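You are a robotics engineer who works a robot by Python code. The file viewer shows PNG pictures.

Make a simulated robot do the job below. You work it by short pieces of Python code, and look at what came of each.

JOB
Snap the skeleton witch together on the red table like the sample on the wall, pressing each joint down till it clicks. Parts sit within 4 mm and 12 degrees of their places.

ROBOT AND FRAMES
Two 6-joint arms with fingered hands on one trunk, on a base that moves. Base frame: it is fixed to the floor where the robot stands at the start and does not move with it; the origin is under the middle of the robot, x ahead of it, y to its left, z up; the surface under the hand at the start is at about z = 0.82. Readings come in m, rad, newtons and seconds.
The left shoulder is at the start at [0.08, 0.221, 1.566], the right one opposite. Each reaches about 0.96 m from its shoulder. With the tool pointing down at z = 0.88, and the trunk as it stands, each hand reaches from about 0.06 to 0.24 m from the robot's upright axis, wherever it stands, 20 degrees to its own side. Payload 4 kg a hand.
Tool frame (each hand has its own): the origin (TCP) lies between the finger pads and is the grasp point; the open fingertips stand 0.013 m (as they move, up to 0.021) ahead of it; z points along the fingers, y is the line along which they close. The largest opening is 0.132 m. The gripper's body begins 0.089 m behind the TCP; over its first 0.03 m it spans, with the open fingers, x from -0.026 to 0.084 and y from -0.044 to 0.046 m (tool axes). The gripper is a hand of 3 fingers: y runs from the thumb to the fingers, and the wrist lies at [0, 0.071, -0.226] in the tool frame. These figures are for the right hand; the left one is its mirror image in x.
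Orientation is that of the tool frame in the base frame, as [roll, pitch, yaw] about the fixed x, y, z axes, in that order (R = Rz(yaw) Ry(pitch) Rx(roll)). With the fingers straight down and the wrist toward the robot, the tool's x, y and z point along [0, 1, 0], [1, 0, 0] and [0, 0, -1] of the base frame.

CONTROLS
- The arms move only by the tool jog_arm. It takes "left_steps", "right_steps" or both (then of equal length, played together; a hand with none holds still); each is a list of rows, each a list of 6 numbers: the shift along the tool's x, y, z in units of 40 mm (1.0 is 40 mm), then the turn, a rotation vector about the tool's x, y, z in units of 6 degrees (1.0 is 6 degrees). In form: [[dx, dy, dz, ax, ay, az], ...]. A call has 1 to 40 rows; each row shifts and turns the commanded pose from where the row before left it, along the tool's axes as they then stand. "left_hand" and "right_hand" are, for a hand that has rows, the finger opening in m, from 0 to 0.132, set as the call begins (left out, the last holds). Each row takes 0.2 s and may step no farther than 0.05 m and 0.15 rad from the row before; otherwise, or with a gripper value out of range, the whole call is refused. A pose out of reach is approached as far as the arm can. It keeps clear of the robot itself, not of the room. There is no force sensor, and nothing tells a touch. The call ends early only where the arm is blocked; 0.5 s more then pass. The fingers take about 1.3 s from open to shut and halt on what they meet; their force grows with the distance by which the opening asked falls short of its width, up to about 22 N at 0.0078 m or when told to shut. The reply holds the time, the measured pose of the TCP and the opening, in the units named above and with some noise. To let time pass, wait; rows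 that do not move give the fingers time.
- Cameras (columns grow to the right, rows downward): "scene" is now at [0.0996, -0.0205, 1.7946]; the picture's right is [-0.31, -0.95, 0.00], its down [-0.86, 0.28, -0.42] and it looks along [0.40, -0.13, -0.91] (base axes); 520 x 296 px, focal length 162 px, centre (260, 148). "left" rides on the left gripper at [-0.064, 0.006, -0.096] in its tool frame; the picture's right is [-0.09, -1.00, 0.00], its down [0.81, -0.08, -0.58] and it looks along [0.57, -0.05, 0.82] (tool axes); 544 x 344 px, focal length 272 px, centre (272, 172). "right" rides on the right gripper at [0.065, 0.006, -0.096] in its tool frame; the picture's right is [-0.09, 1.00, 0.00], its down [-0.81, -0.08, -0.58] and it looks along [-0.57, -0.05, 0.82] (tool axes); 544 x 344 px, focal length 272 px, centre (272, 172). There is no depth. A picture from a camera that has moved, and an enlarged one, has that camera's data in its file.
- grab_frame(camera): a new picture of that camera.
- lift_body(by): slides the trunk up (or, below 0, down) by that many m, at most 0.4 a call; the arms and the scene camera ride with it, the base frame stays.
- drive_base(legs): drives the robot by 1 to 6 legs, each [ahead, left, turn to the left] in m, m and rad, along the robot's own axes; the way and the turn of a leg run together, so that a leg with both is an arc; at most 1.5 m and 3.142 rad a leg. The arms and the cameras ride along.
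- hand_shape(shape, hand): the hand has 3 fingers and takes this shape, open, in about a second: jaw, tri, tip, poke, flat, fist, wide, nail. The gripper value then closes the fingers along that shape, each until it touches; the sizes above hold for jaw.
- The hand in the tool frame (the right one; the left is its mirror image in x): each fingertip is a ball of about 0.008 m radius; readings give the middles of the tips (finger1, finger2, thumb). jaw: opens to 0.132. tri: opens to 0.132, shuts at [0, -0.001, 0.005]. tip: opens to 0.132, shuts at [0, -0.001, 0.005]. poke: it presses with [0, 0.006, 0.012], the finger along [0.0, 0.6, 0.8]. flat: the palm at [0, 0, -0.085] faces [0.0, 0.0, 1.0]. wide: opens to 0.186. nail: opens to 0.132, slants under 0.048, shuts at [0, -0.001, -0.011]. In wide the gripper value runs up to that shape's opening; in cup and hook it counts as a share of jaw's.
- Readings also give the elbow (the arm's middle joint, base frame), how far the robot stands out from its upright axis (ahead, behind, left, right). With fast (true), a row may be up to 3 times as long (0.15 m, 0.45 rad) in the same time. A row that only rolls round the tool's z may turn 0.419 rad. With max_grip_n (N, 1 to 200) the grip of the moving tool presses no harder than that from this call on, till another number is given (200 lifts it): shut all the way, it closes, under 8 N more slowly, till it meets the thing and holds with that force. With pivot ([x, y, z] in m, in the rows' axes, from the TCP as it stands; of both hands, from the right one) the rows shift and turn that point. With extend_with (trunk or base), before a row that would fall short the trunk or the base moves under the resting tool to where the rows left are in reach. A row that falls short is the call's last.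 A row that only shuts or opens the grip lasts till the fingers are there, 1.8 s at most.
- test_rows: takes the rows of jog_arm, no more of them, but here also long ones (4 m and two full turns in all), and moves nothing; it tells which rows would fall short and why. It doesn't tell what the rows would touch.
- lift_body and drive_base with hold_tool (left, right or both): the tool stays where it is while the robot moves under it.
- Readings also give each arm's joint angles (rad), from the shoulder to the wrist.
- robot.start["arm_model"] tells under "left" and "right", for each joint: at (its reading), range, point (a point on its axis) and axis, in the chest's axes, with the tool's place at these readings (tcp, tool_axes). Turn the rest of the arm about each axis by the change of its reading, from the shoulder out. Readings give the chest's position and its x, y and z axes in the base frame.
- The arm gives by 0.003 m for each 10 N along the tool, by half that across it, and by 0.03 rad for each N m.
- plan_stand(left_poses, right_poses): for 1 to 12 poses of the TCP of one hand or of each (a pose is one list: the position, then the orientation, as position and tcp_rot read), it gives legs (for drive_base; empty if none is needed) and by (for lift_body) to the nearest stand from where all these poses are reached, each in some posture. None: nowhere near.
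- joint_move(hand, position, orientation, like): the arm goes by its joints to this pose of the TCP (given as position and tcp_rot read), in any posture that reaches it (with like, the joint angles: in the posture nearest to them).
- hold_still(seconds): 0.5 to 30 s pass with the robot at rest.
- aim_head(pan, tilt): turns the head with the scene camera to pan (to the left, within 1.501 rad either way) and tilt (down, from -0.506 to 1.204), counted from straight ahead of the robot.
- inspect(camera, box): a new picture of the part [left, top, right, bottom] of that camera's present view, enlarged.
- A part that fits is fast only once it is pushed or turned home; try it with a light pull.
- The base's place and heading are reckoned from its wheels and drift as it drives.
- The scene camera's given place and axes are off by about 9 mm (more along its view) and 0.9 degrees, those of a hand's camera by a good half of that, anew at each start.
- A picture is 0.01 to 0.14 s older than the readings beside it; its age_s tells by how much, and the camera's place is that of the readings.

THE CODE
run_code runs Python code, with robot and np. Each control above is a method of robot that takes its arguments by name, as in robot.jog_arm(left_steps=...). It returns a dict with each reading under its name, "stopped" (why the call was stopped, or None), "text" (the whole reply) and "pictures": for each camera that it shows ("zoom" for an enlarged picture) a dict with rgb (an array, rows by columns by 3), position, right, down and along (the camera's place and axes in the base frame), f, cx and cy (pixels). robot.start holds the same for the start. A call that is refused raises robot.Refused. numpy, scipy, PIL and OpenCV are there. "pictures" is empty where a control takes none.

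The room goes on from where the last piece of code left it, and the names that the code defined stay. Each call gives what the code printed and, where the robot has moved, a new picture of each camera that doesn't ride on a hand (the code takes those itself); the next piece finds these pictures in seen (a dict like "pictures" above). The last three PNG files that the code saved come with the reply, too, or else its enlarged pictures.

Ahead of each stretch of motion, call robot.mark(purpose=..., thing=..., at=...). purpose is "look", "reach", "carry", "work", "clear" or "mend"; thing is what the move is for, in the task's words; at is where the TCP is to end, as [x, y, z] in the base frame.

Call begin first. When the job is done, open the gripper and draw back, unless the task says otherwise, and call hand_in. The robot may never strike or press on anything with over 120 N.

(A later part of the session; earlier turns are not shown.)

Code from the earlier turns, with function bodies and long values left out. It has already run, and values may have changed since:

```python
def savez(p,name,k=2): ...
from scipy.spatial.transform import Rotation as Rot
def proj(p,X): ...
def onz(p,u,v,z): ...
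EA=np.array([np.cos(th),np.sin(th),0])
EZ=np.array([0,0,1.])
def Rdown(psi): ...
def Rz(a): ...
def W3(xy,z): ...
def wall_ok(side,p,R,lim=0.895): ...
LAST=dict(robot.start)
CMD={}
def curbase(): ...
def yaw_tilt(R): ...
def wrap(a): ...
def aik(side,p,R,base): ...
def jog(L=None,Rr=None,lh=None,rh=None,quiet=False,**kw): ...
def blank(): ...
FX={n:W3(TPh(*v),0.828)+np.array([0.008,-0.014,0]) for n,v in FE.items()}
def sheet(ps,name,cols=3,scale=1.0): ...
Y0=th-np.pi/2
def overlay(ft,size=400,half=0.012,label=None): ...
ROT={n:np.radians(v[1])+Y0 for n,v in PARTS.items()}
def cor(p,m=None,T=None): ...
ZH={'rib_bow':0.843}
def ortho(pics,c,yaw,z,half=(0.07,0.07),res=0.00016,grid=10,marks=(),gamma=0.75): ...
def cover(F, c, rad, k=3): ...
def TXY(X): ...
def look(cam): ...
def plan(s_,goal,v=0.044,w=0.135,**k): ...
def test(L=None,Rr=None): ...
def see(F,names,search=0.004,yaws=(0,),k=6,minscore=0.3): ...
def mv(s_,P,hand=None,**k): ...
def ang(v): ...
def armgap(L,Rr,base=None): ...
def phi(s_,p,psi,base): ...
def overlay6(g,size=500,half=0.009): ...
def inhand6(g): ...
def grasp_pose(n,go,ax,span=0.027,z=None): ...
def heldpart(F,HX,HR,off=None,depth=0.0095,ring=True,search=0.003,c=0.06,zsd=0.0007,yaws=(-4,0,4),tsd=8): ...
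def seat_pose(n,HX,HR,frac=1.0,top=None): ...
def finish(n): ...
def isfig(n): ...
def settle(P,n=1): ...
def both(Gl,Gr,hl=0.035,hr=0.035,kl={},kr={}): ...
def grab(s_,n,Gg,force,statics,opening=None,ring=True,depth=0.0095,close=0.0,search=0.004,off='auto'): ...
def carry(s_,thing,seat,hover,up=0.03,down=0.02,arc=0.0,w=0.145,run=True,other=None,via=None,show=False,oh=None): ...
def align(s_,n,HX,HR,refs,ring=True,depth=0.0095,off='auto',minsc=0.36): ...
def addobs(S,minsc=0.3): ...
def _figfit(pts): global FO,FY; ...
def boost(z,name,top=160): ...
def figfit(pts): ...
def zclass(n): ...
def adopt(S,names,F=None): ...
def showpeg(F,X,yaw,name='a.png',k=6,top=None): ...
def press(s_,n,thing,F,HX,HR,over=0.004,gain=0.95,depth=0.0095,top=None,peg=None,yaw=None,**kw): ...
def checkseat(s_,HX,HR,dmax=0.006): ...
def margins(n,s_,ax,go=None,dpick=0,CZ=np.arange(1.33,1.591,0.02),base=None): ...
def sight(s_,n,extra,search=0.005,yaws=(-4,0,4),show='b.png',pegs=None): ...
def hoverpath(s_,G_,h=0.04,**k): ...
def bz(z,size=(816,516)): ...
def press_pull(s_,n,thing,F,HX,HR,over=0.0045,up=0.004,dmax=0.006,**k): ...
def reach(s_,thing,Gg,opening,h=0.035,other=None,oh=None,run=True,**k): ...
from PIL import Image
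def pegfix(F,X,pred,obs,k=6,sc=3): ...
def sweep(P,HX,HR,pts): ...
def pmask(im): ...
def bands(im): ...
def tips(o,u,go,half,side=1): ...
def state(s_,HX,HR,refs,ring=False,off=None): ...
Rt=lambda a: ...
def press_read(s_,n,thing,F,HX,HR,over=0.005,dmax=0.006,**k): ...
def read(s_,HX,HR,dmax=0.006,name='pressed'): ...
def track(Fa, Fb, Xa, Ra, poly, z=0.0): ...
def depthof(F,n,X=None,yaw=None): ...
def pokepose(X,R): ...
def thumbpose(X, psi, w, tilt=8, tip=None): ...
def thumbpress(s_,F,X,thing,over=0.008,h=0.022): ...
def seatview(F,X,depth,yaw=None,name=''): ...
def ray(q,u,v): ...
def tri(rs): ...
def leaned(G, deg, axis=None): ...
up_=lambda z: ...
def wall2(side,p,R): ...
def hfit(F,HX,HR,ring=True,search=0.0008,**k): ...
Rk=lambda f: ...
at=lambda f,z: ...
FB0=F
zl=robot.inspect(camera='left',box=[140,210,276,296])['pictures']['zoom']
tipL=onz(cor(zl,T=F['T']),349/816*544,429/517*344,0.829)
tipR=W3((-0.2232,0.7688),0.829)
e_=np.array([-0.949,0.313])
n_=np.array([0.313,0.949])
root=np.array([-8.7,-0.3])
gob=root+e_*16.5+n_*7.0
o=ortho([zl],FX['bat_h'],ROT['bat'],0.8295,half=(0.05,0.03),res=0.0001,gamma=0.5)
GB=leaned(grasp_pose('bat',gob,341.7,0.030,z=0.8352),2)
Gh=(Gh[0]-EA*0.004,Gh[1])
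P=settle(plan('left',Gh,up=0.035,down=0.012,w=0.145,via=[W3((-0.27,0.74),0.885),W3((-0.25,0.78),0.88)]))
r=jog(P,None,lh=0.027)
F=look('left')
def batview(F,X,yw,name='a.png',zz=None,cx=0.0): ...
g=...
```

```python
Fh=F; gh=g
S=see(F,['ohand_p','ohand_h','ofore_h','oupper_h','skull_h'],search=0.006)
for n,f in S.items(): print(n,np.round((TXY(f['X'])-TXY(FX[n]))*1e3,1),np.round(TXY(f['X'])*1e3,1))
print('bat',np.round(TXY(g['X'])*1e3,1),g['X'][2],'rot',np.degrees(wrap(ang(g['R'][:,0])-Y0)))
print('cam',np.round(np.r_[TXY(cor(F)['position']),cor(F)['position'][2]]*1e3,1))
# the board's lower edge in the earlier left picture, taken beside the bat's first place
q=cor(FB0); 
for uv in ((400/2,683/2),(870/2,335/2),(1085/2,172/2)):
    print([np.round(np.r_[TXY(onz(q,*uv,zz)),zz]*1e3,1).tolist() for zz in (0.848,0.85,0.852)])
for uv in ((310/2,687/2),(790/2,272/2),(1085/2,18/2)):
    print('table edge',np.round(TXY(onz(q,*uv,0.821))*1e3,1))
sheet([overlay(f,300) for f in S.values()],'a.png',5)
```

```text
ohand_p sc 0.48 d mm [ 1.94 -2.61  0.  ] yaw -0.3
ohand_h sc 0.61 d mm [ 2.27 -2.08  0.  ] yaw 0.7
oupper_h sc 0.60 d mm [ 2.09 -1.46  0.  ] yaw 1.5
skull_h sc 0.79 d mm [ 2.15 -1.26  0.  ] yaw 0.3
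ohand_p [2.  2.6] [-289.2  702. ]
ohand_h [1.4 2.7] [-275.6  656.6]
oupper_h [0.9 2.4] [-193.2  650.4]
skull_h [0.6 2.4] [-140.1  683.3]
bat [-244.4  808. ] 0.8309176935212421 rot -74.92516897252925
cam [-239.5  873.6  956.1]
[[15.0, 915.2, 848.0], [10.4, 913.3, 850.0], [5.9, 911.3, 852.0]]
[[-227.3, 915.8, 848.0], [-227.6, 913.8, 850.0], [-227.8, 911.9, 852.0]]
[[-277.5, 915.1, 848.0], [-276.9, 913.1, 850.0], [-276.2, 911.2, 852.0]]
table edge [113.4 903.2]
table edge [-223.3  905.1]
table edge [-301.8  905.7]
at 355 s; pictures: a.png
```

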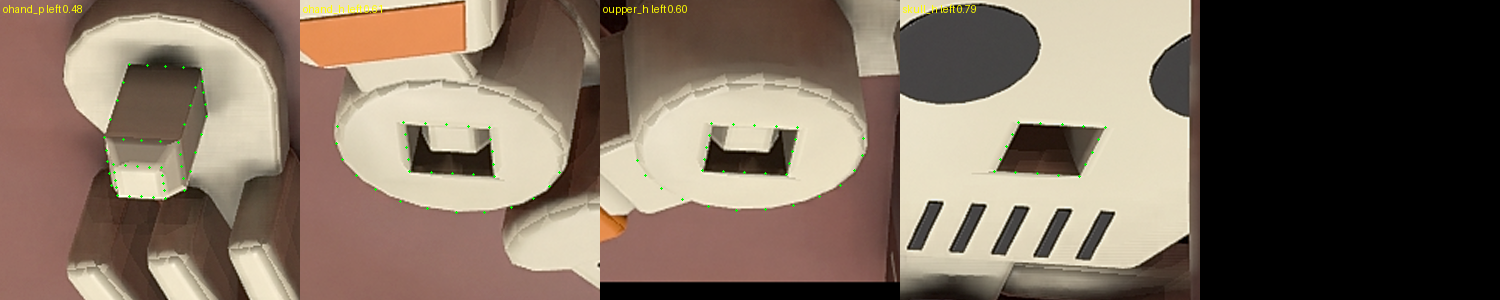

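```python
ROT['bat']=Y0+np.radians(-74.9); FX['bat_h']=onz(cor(gh['pic'],T=Fh['T']),*proj(cor(gh['pic'],T=Fh['T']),gh['X']),0.8297); ZH['bat_h']=0.8297
print(np.round(TXY(FX['bat_h'])*1e3,1))
CMD['left']=Fh['T']
TIP=np.array([[-0.012,0.0175,0.0054],[0.012,0.0175,0.0054],[0,-0.0185,0.0047]])
def lowest(G_,zc):
    p,R=G_; return p+EZ*(zc-min((p+R@t)[2] for t in TIP)),R
def bpose(s,ln,zc,back=0.0):
    G_=(FX['bat_h']+Rz(ROT['bat'])@np.r_[root+e_*s+n_*7.0,0]/1000-EA*back,Rdown(ROT['bat']+np.radians(341.7))@Rot.from_rotvec([-0.02,0,0]).as_matrix())
    return lowest(leaned(G_,ln),zc)
A_=bpose(17.6,6,0.8305); B_=bpose(17.6,3,0.8300,0.007); C_=bpose(17.6,0,0.8297,0.015)
for G_ in (A_,B_,C_): print(np.round(np.r_[TXY(G_[0]),G_[0][2]]*1e3,1),'wall %.4f'%wall_ok('left',*G_,0.914),'m %.2f'%aik('left',*G_,curbase())[1],np.round([(G_[0]+G_[1]@t)[2] for t in TIP],4))
p0,R0_=CMD['left']; dr=Rot.from_matrix(R0_.T@A_[1]).as_rotvec(); P=[]
for a,b in((0.3,0.6),(0.65,1),(0.9,1),(1,1)):
    p=p0+(A_[0]-p0)*b; p[2]=p0[2]-(p0[2]-A_[0][2])*a; P.append((p,R0_@Rot.from_rotvec(dr*b).as_matrix()))
print([round(wall_ok('left',*G_,0.914)*1e3,1) for G_ in P])
P+=[B_,C_,C_]
robot.mark(purpose='mend',thing='bat',at=[float(x) for x in C_[0]])
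r=mv('left',P,hand=0.019); print(r['left_fingertips'])
F=look('left'); savez(F,'l.png'); print('TCP z',F['T'][0][2],'wall',wall_ok('left',*F['T'],0.914))
Xb=FX['bat_h']-EA*0.012
batview(F,Xb,ROT['bat'])
```

```text
[-244.5  807.4]
[-239.1  832.9  836.7] wall 0.0016 m 0.38 [0.833  0.8305 0.8315]
[-239.1  825.9  835.6] wall 0.0032 m 0.34 [0.8313 0.83   0.8305]
[-239.1  817.9  834.8] wall 0.0060 m 0.30 [0.8297 0.8297 0.8297]
[np.float64(3.5), np.float64(1.6), np.float64(1.6), np.float64(1.6)]
left t 356.6 pos [0.8511 0.0123 0.8359] err mm [-0.9 -0.2  1.1] rot deg [ 0.03 -0.19  0.34] open 0.0185 cz 1.3885
[[-0.0121, 0.0168, 0.0059], [0.0117, 0.0183, 0.0064], [0.0, -0.0174, 0.0032]]
left fused-cmd mm [-1.  -0.2  1.7] deg [-0.03 -0.21  0.39]
TCP z 0.8364253685633627 wall 0.007287451983573945
tips [[-36.0, -1.1, 1.2], [-13.9, -9.9, 0.7], [-14.0, 27.7, 3.2]]
at 357 s; pictures: scene, l.png, a.png
```

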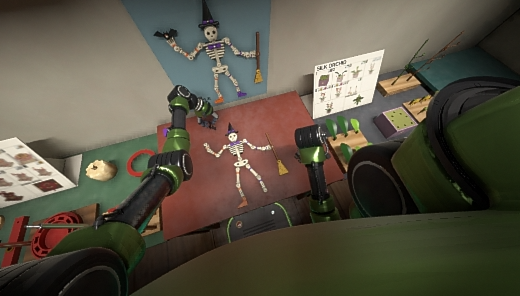

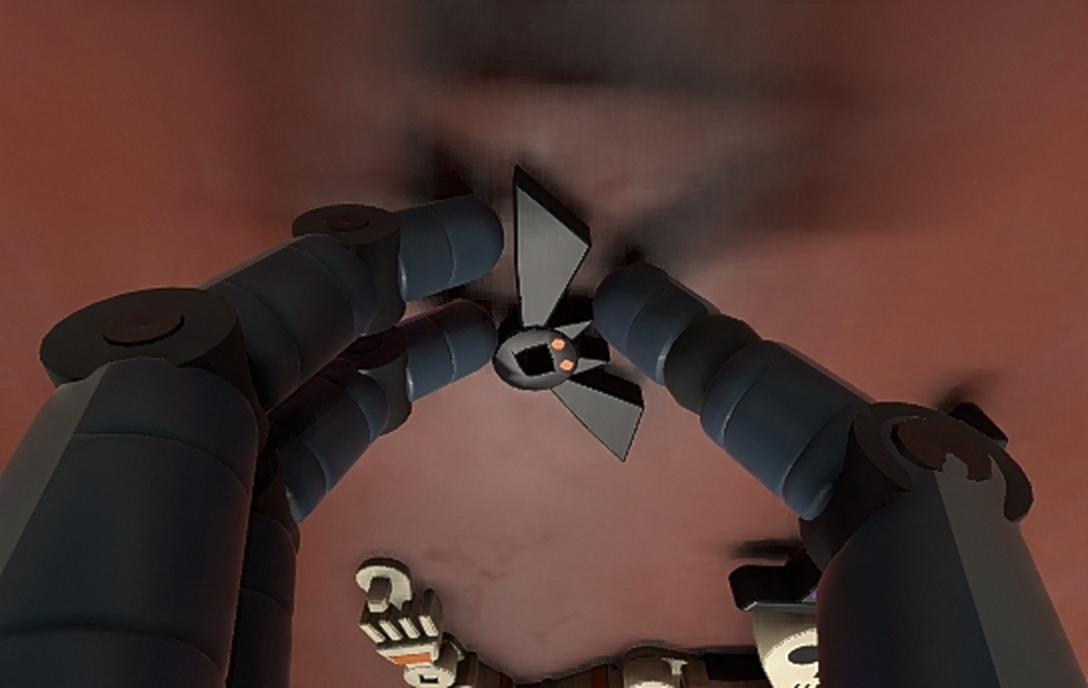

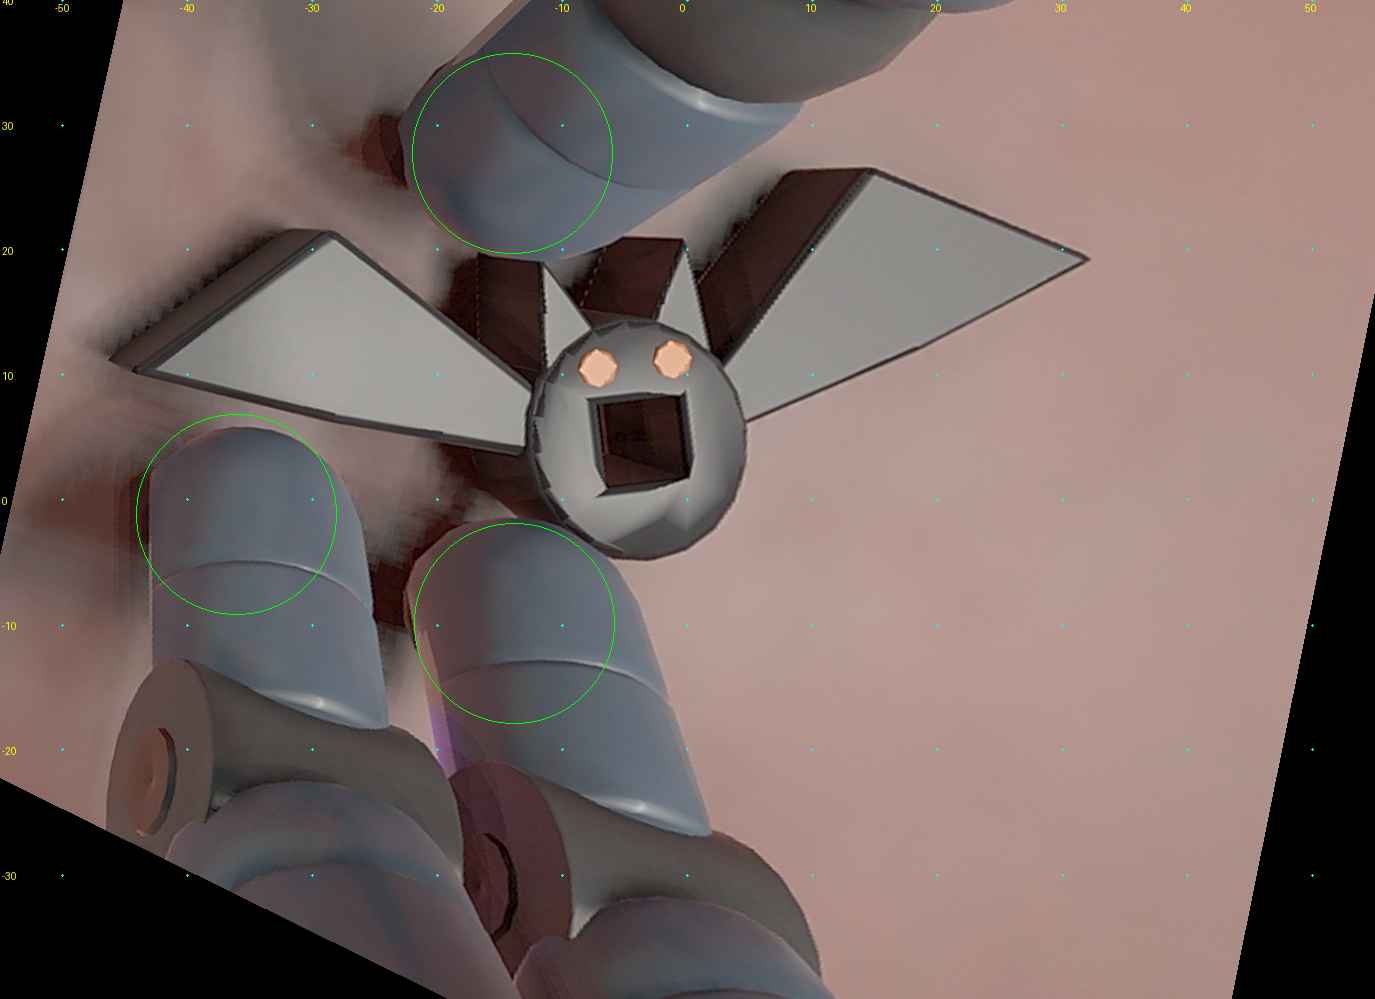

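```python
p,R=F['T']; X0=Xb+Rz(ROT['bat'])@np.r_[-0.0036,0.0046,0]
g=heldpart(F,R.T@(X0-p),R.T@Rz(ROT['bat']+np.radians(6.5)),None,search=0.002,c=0.04,ring=False,depth=0.0083,tsd=2); print(np.round((g['X']-X0)*1e3,2))
FX['bat_h']=X0; ROT['bat']+=np.radians(6.6); CMD0=CMD['left']
def bpose(s,zc):
    return lowest((FX['bat_h']+Rz(ROT['bat'])@np.r_[root+e_*s+n_*7.0,0]/1000,Rdown(ROT['bat']+np.radians(341.7))@Rot.from_rotvec([-0.055,0,0]).as_matrix()),zc)
TIP=np.array([[-0.012,0.0175,0.0058],[0.012,0.0175,0.0058],[0,-0.018,0.0038]])
D_=bpose(16.2,0.8296); off=(CMD['left'][0]-p)*[1,1,0]*0.5; D_=(D_[0]+off,D_[1])
print(np.round((D_[0]-CMD['left'][0])*1e3,1),'wall %.4f'%wall_ok('left',*D_,0.914),np.round([(D_[0]+D_[1]@t)[2] for t in TIP],4))
c=CMD['left']; dr=Rot.from_matrix(c[1].T@D_[1]).as_rotvec()
P=[(c[0]+(D_[0]-c[0])*0.5+EZ*0.002,c[1]@Rot.from_rotvec(dr*0.5).as_matrix()),(D_[0]+EZ*0.0015,D_[1]),D_]
r=mv('left',P); print(r['left_fingertips'])
F=look('left'); savez(F,'l.png'); print('TCP z',F['T'][0][2])
batview(F,FX['bat_h'],ROT['bat'])
```

```text
sc 0.70 top(tool) [16.09  1.3   5.58] bottom(tool) [15.7   1.16 13.87] lean toward tool x,y deg [2.7 0.9] world z 0.8308 yaw -68.1
[ 0.84 -0.35  1.12]
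[ 6.8 -2.3 -0.3] wall -0.0009 [0.8296 0.8296 0.8296]
left t 357.6 pos [0.858  0.0119 0.8359] err mm [-0.8  1.7  1.5] rot deg [ 0.04 -0.24 -0.02] open 0.0185 cz 1.3885
[[-0.0121, 0.0168, 0.0059], [0.0117, 0.0183, 0.0064], [0.0, -0.0174, 0.0032]]
left fused-cmd mm [-0.   1.7  1.7] deg [ 0.06 -0.18 -0.02]
TCP z 0.8361552517849489
tips [[-39.4, -2.7, 1.6], [-17.3, -11.6, 1.1], [-17.1, 26.0, 2.3]]
at 358 s; pictures: scene, l.png, a.png
```

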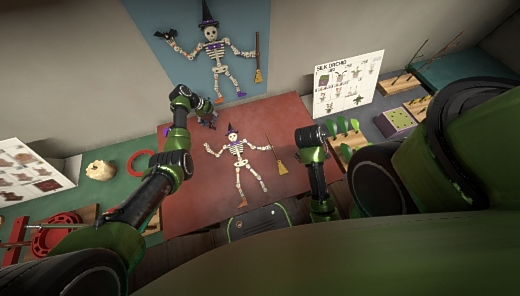

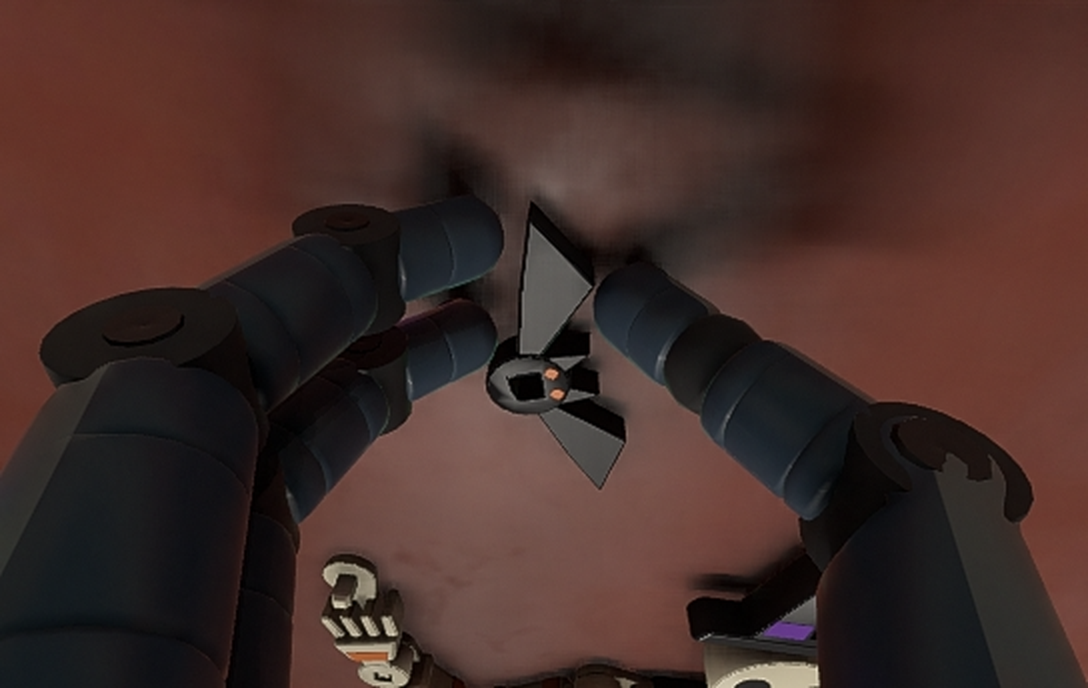

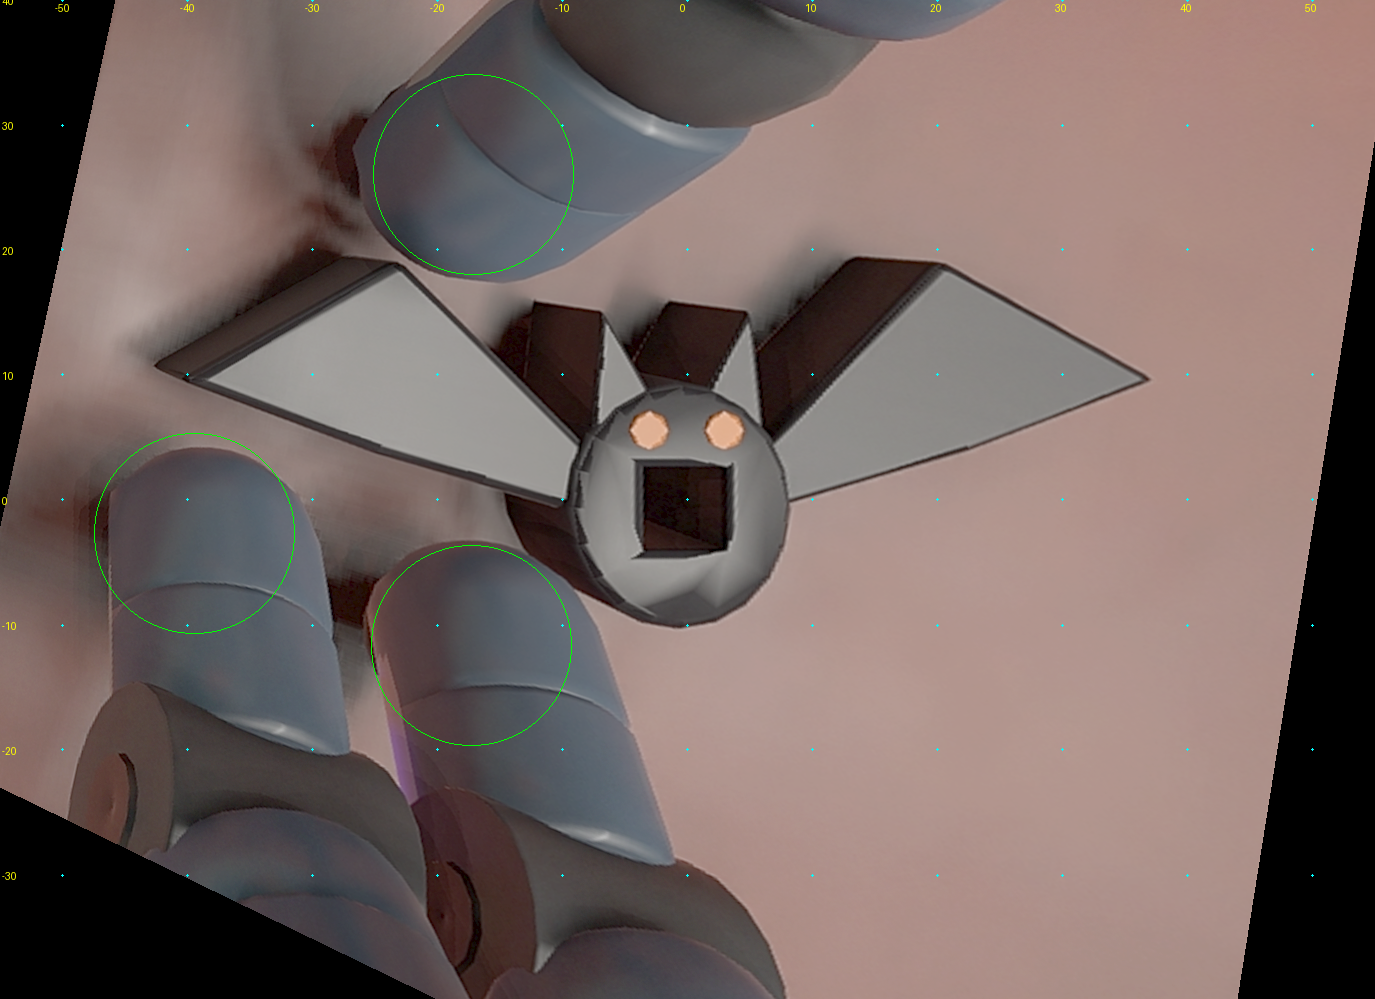

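```python
c=CMD['left']
r=mv('left',[(c[0]+EZ*0.0007,c[1])],hand=0.0,max_grip_n=7); print(r['left_fingertips'])
Fa=look('left'); p,R=Fa['T']
g0=heldpart(Fa,R.T@(FX['bat_h']-p),R.T@Rz(ROT['bat']),None,search=0.004,c=0.04,ring=False,depth=0.0083,tsd=5); HX,HR=inhand6(g0)
savez(Fa,'l.png'); batview(Fa,g0['X'],ang(g0['R'][:,0])); sheet([overlay6(g0,500,0.012)],'b.png',1)
```

```text
left t 358.6 pos [0.859  0.0096 0.8362] err mm [ 0.2 -0.6  1.1] rot deg [ 0.04 -0.24 -0.13] open 0.0119 cz 1.3885
[[-0.0118, 0.0131, 0.0055], [0.0118, 0.012, 0.0053], [-0.0005, -0.0138, 0.003]]
left fused-cmd mm [0.  0.  1.6] deg [-0.03 -0.24 -0.06]
sc 0.68 top(tool) [24.67  1.32  6.74] bottom(tool) [24.78  0.85 15.02] lean toward tool x,y deg [-0.8  3.3] world z 0.83 yaw -64.5
tips [[-38.2, 2.9, 2.0], [-15.9, -4.9, 2.1], [-17.5, 23.7, 3.0]]
at 359 s; pictures: scene, l.png, a.png, b.png
```

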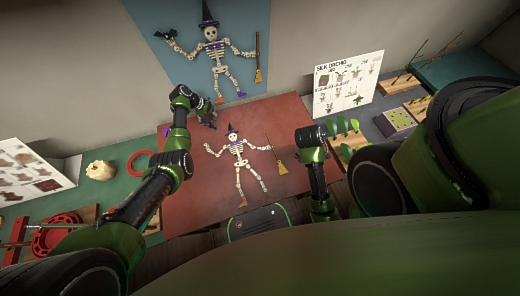

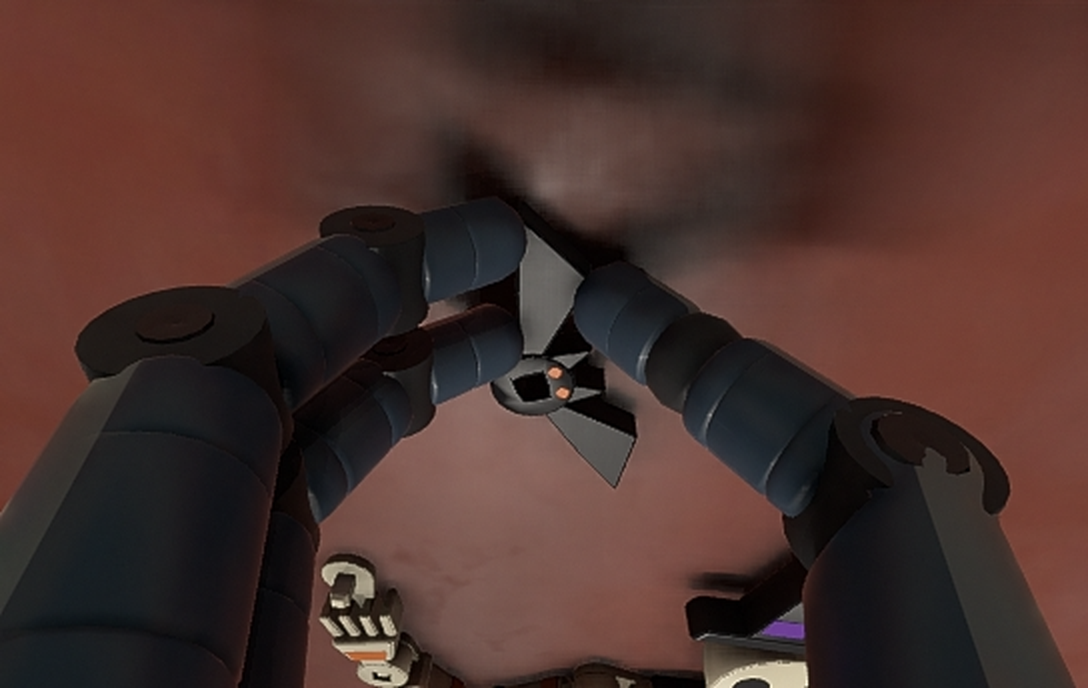

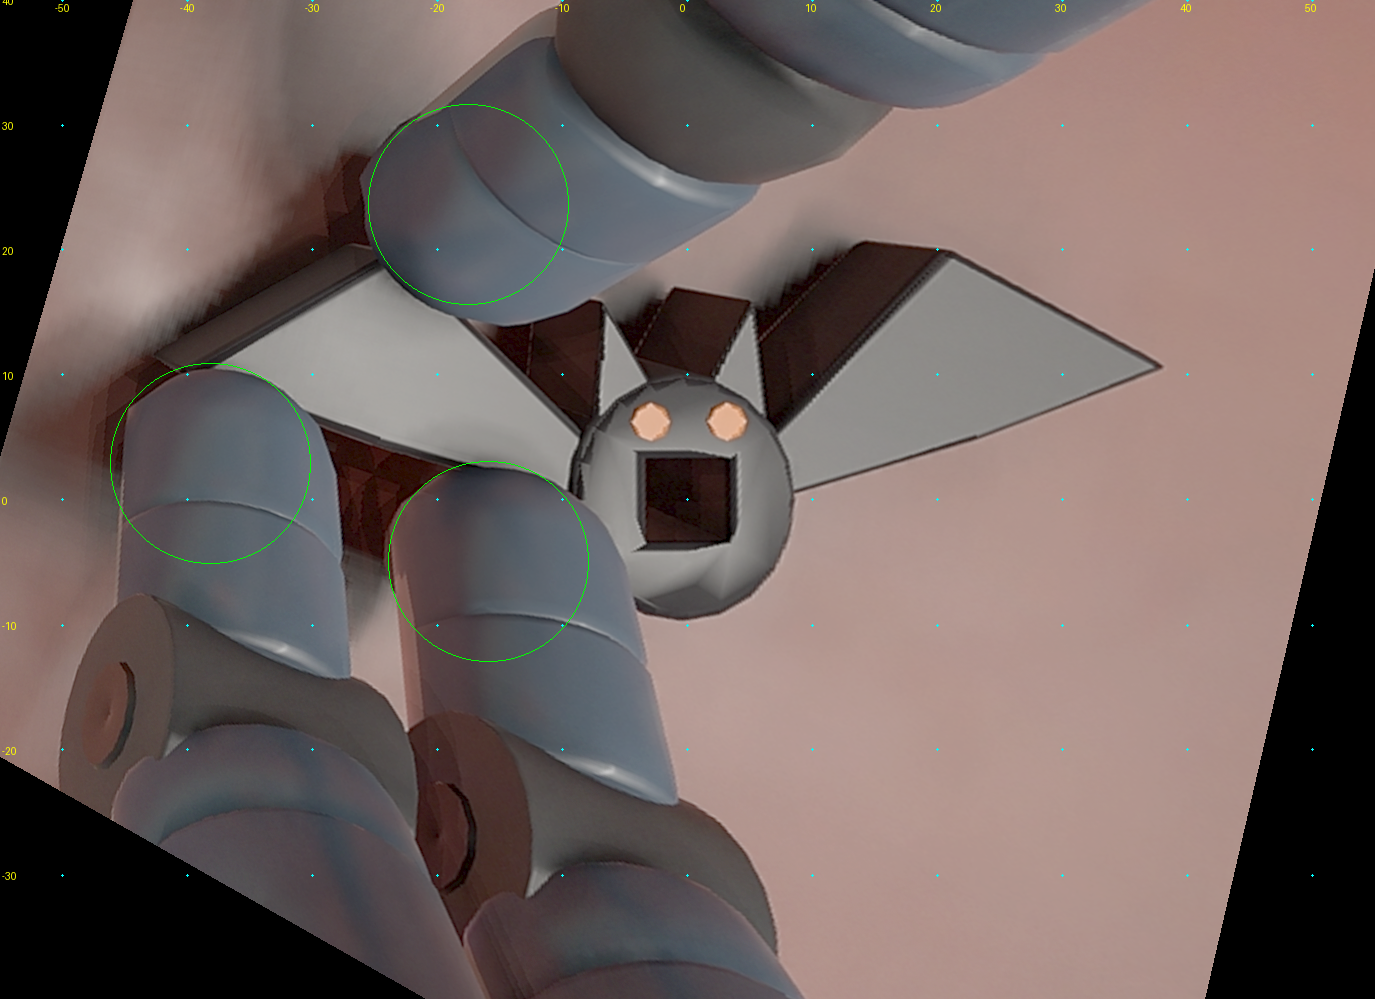

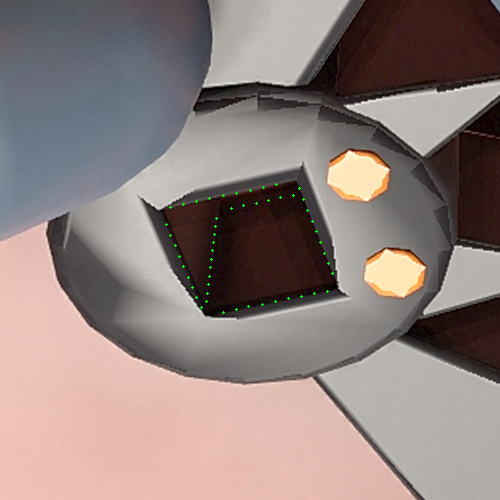

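```python
c=CMD['left']; G2=(c[0]-EZ*0.0034,c[1])
r=mv('left',[c,G2,G2],hand=0.0185); print(r['left_fingertips'])
F=look('left'); p,R=F['T']; print('TCP z',p[2],np.round([(p+R@np.array(t))[2] for t in r['left_fingertips']],4))
g1=heldpart(F,R.T@(g0['X']-p),R.T@g0['R'],None,search=0.003,c=0.04,ring=False,depth=0.0083,tsd=5)
savez(F,'l.png'); batview(F,g1['X'],ang(g1['R'][:,0]))
```

```text
left t 360.1 pos [0.859  0.0095 0.8358] err mm [ 0.2 -0.7  4.1] rot deg [-0.19 -0.25 -0.07] open 0.0176 cz 1.3886
[[-0.0115, 0.0172, 0.0043], [0.0119, 0.0172, 0.0058], [0.0002, -0.017, 0.0049]]
left fused-cmd mm [ 0.2 -0.7  4.6] deg [-0.22 -0.25 -0.05]
TCP z 0.8362982150741423 [0.833  0.8313 0.8305]
sc 0.70 top(tool) [24.09  1.53  6.16] bottom(tool) [24.14  1.12 14.45] lean toward tool x,y deg [-0.4  2.8] world z 0.8301 yaw -64.2
tips [[-38.8, -0.8, 2.9], [-17.2, -9.8, 1.2], [-15.0, 26.3, 0.4]]
at 360 s; pictures: scene, l.png, a.png
```

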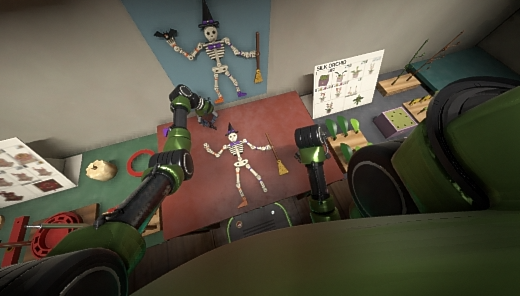

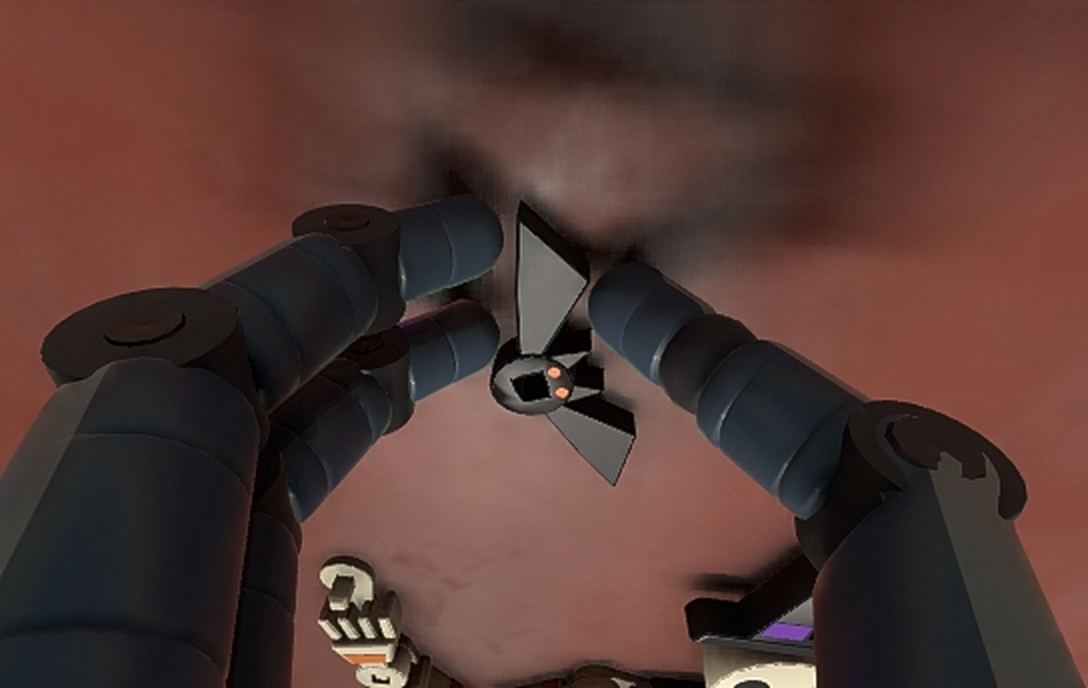

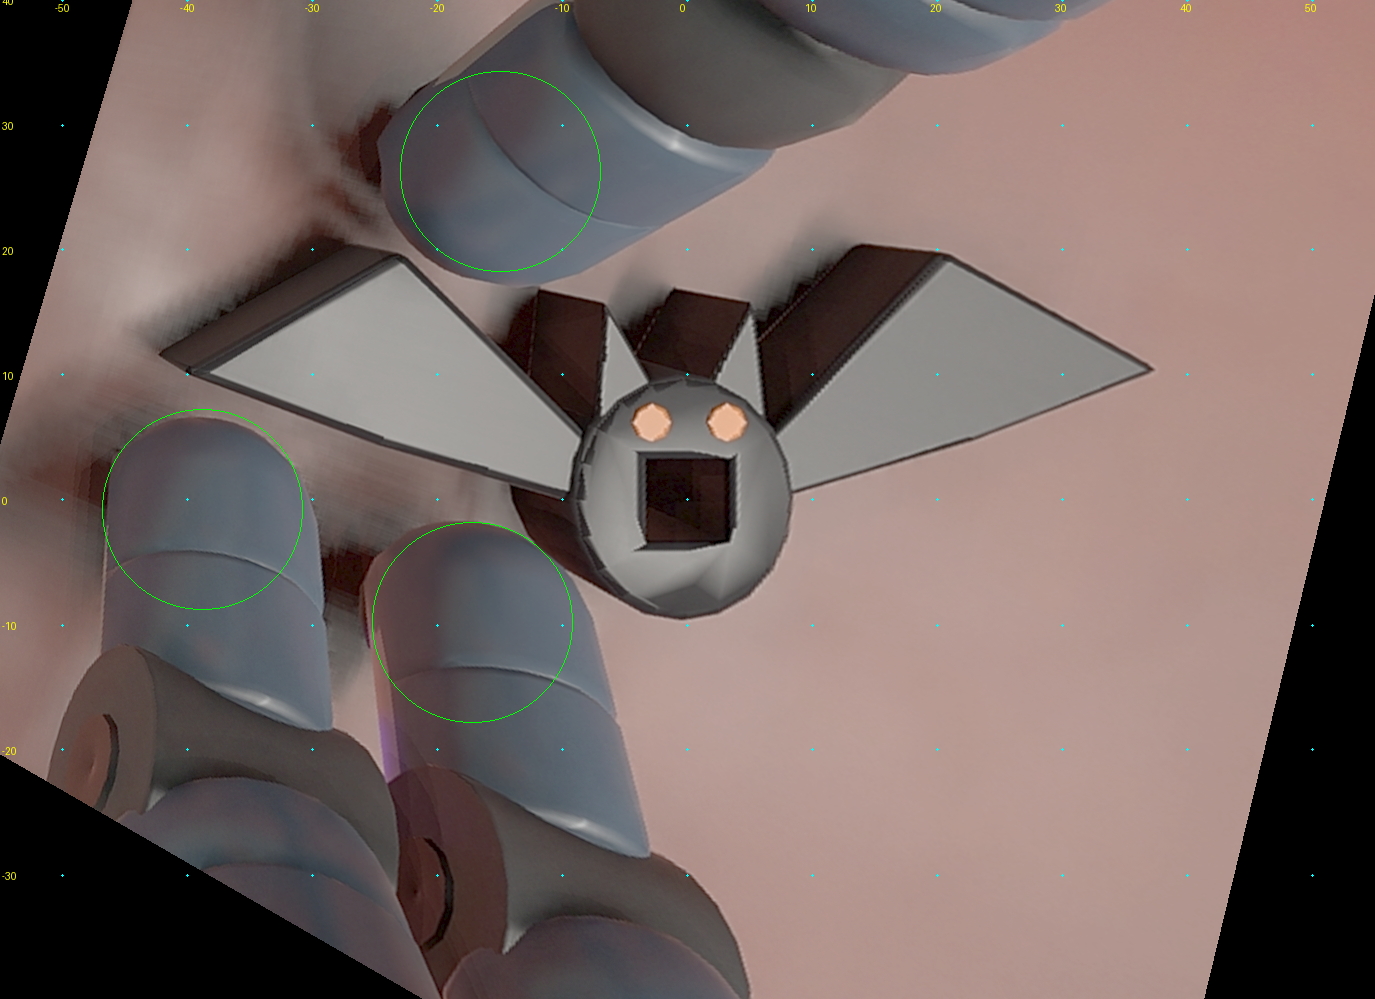

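```python
c=CMD['left']; th=np.array([0,-0.017,0.004]); R2=c[1]@Rot.from_rotvec([0.04,0,0]).as_matrix()
G2=(c[0]+c[1]@th-R2@th+EZ*0.0014,R2); print(np.round((G2[0]-c[0])*1e3,2))
r=mv('left',[G2]); F=look('left'); print('TCP z',F['T'][0][2],r['left_fingertips']); Fo=F
r=mv('left',[G2],hand=0.0,max_grip_n=7); print(r['left_fingertips'])
Fa=look('left'); p,R=Fa['T']; print('TCP z',p[2])
g0=heldpart(Fa,R.T@(g1['X']-p),R.T@g1['R'],None,search=0.004,c=0.04,ring=False,depth=0.0083,tsd=5); HX,HR=inhand6(g0)
savez(Fo,'b.png'); savez(Fa,'l.png'); batview(Fa,g0['X'],ang(g0['R'][:,0]))
```

```text
[0.04 0.18 0.73]
left t 360.7 pos [0.8593 0.0105 0.8354] err mm [0.4 0.1 2.9] rot deg [0.06 0.1  0.04] open 0.0175 cz 1.387
left fused-cmd mm [ 0.5 -0.1  2.9] deg [0.01 0.05 0.02]
TCP z 0.8353104050847939 [[-0.0115, 0.0172, 0.0043], [0.0119, 0.0172, 0.0058], [-0.0004, -0.018, 0.004]]
left t 361.7 pos [0.8593 0.0097 0.8346] err mm [ 0.4 -0.7  2.1] rot deg [ 0.06  0.1  -0.02] open 0.0116 cz 1.387
[[-0.0119, 0.0126, 0.0056], [0.012, 0.0102, 0.0051], [0.0004, -0.0139, 0.0032]]
left fused-cmd mm [ 0.2 -1.2  2.5] deg [ 0.05  0.03 -0.  ]
TCP z 0.8349932955213355
sc 0.71 top(tool) [23.26  0.64  4.82] bottom(tool) [23.18  0.5  13.12] lean toward tool x,y deg [0.5 1. ] world z 0.8302 yaw -63.2
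tips [[-37.0, 3.0, -0.6], [-14.1, -4.3, -0.1], [-15.2, 22.4, 1.4]]
at 362 s; pictures: scene, b.png, l.png, a.png
```

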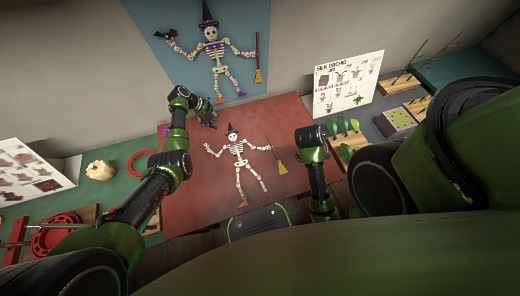

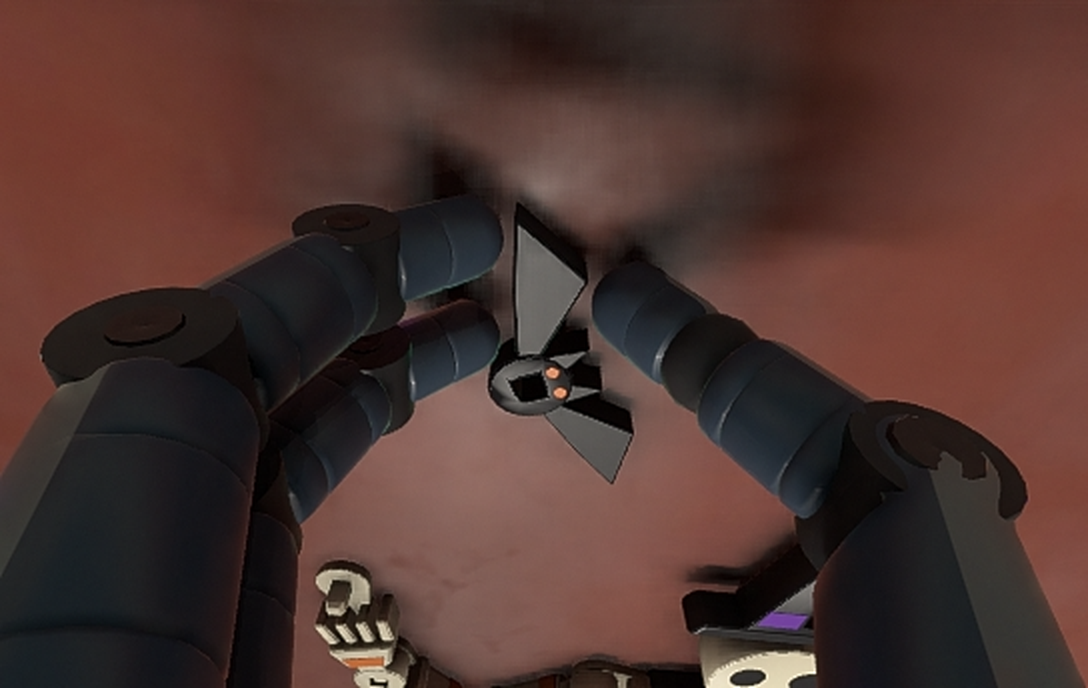

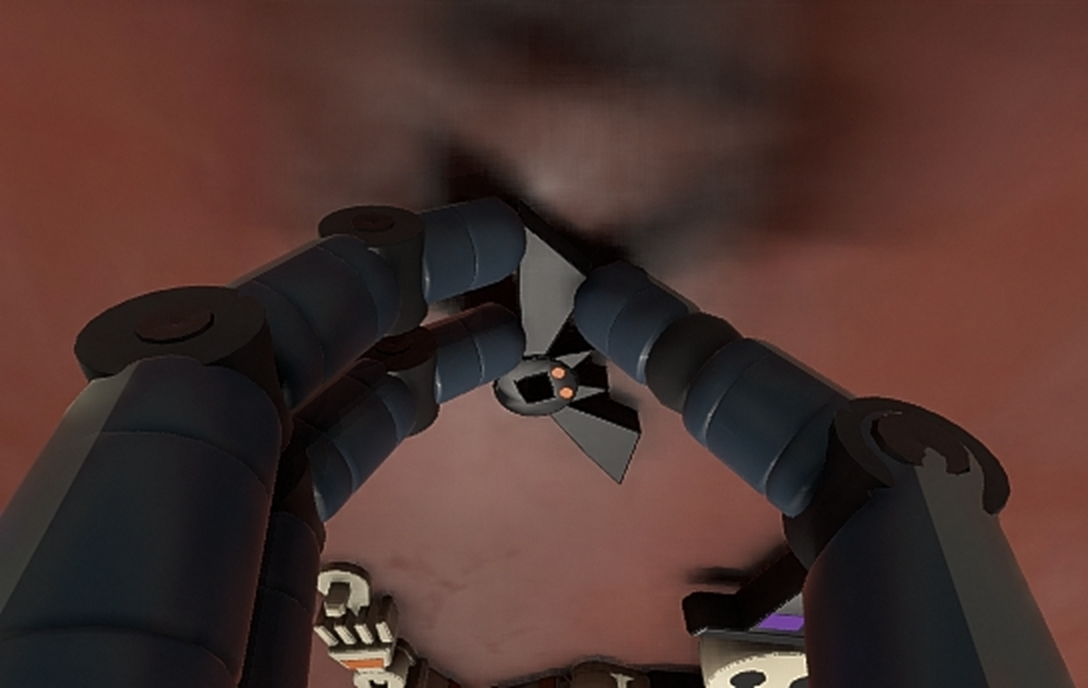

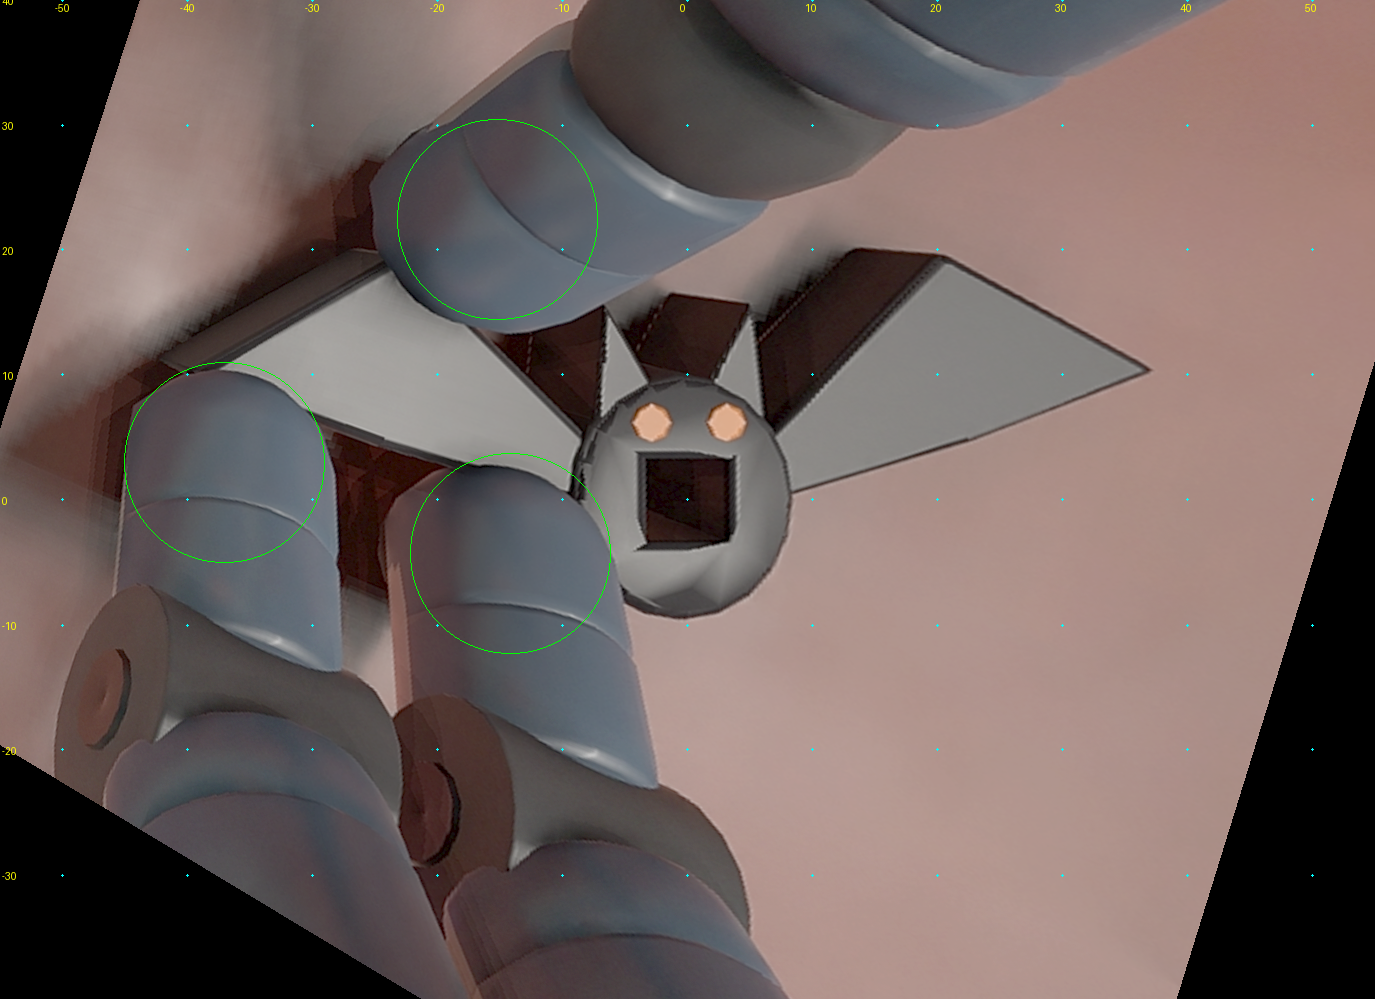

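```python
seat=seat_pose('bat',HX,HR,0.7,top=0.8325); print(np.round(TXY(seat[0])*1e3),'margin',aik('left',*seat,curbase())[1],phi('left',seat[0],yaw_tilt(seat[1])[0],curbase()))
robot.mark(purpose='carry',thing='bat',at=[float(x) for x in seat[0]])
c0=CMD['left']; r=mv('left',[(c0[0]+EZ*h-EA*b,c0[1]) for h,b in ((0.004,0),(0.010,0.001),(0.018,0.004))]); print(r['left_fingertips'])
Fb=look('left'); savez(Fb,'l.png'); g=heldpart(Fb,HX,HR,None,search=0.004,c=0.04,ring=False,depth=0.0083,tsd=8)
HX2,HR2=inhand6(g)
poly=[(-7,-7),(7,-8),(10,-1),(39,9),(22,21),(8,8),(6,17),(-6,17),(-8,5)]
_=track(Fa,Fb,HX,HR,poly)
sheet([overlay6(g0,500,0.012),overlay6(g,500,0.012)],'a.png',2)
```

```text
[-312.  709.] margin 0.18757264729919898 164.96314129168525
left t 362.8 pos [0.8543 0.0124 0.8523] err mm [-0.7  0.9  1.8] rot deg [ 0.15 -0.03 -0.02] open 0.0096 cz 1.3871
[[-0.0119, 0.0126, 0.0056], [0.0113, 0.0124, 0.0056], [0.001, -0.0146, 0.0038]]
left fused-cmd mm [-0.7  0.9  2.4] deg [ 0.12 -0.06 -0.06]
sc 0.74 top(tool) [23.13  0.66  4.77] bottom(tool) [23.24  0.83 13.07] lean toward tool x,y deg [-0.7 -1.2] world z 0.848 yaw -63.3
moved [ 0.31  0.02  0.44 -1.91 -0.62 -0.15] rms 0.154 of 0.427
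at 363 s; pictures: scene, l.png, a.png
```

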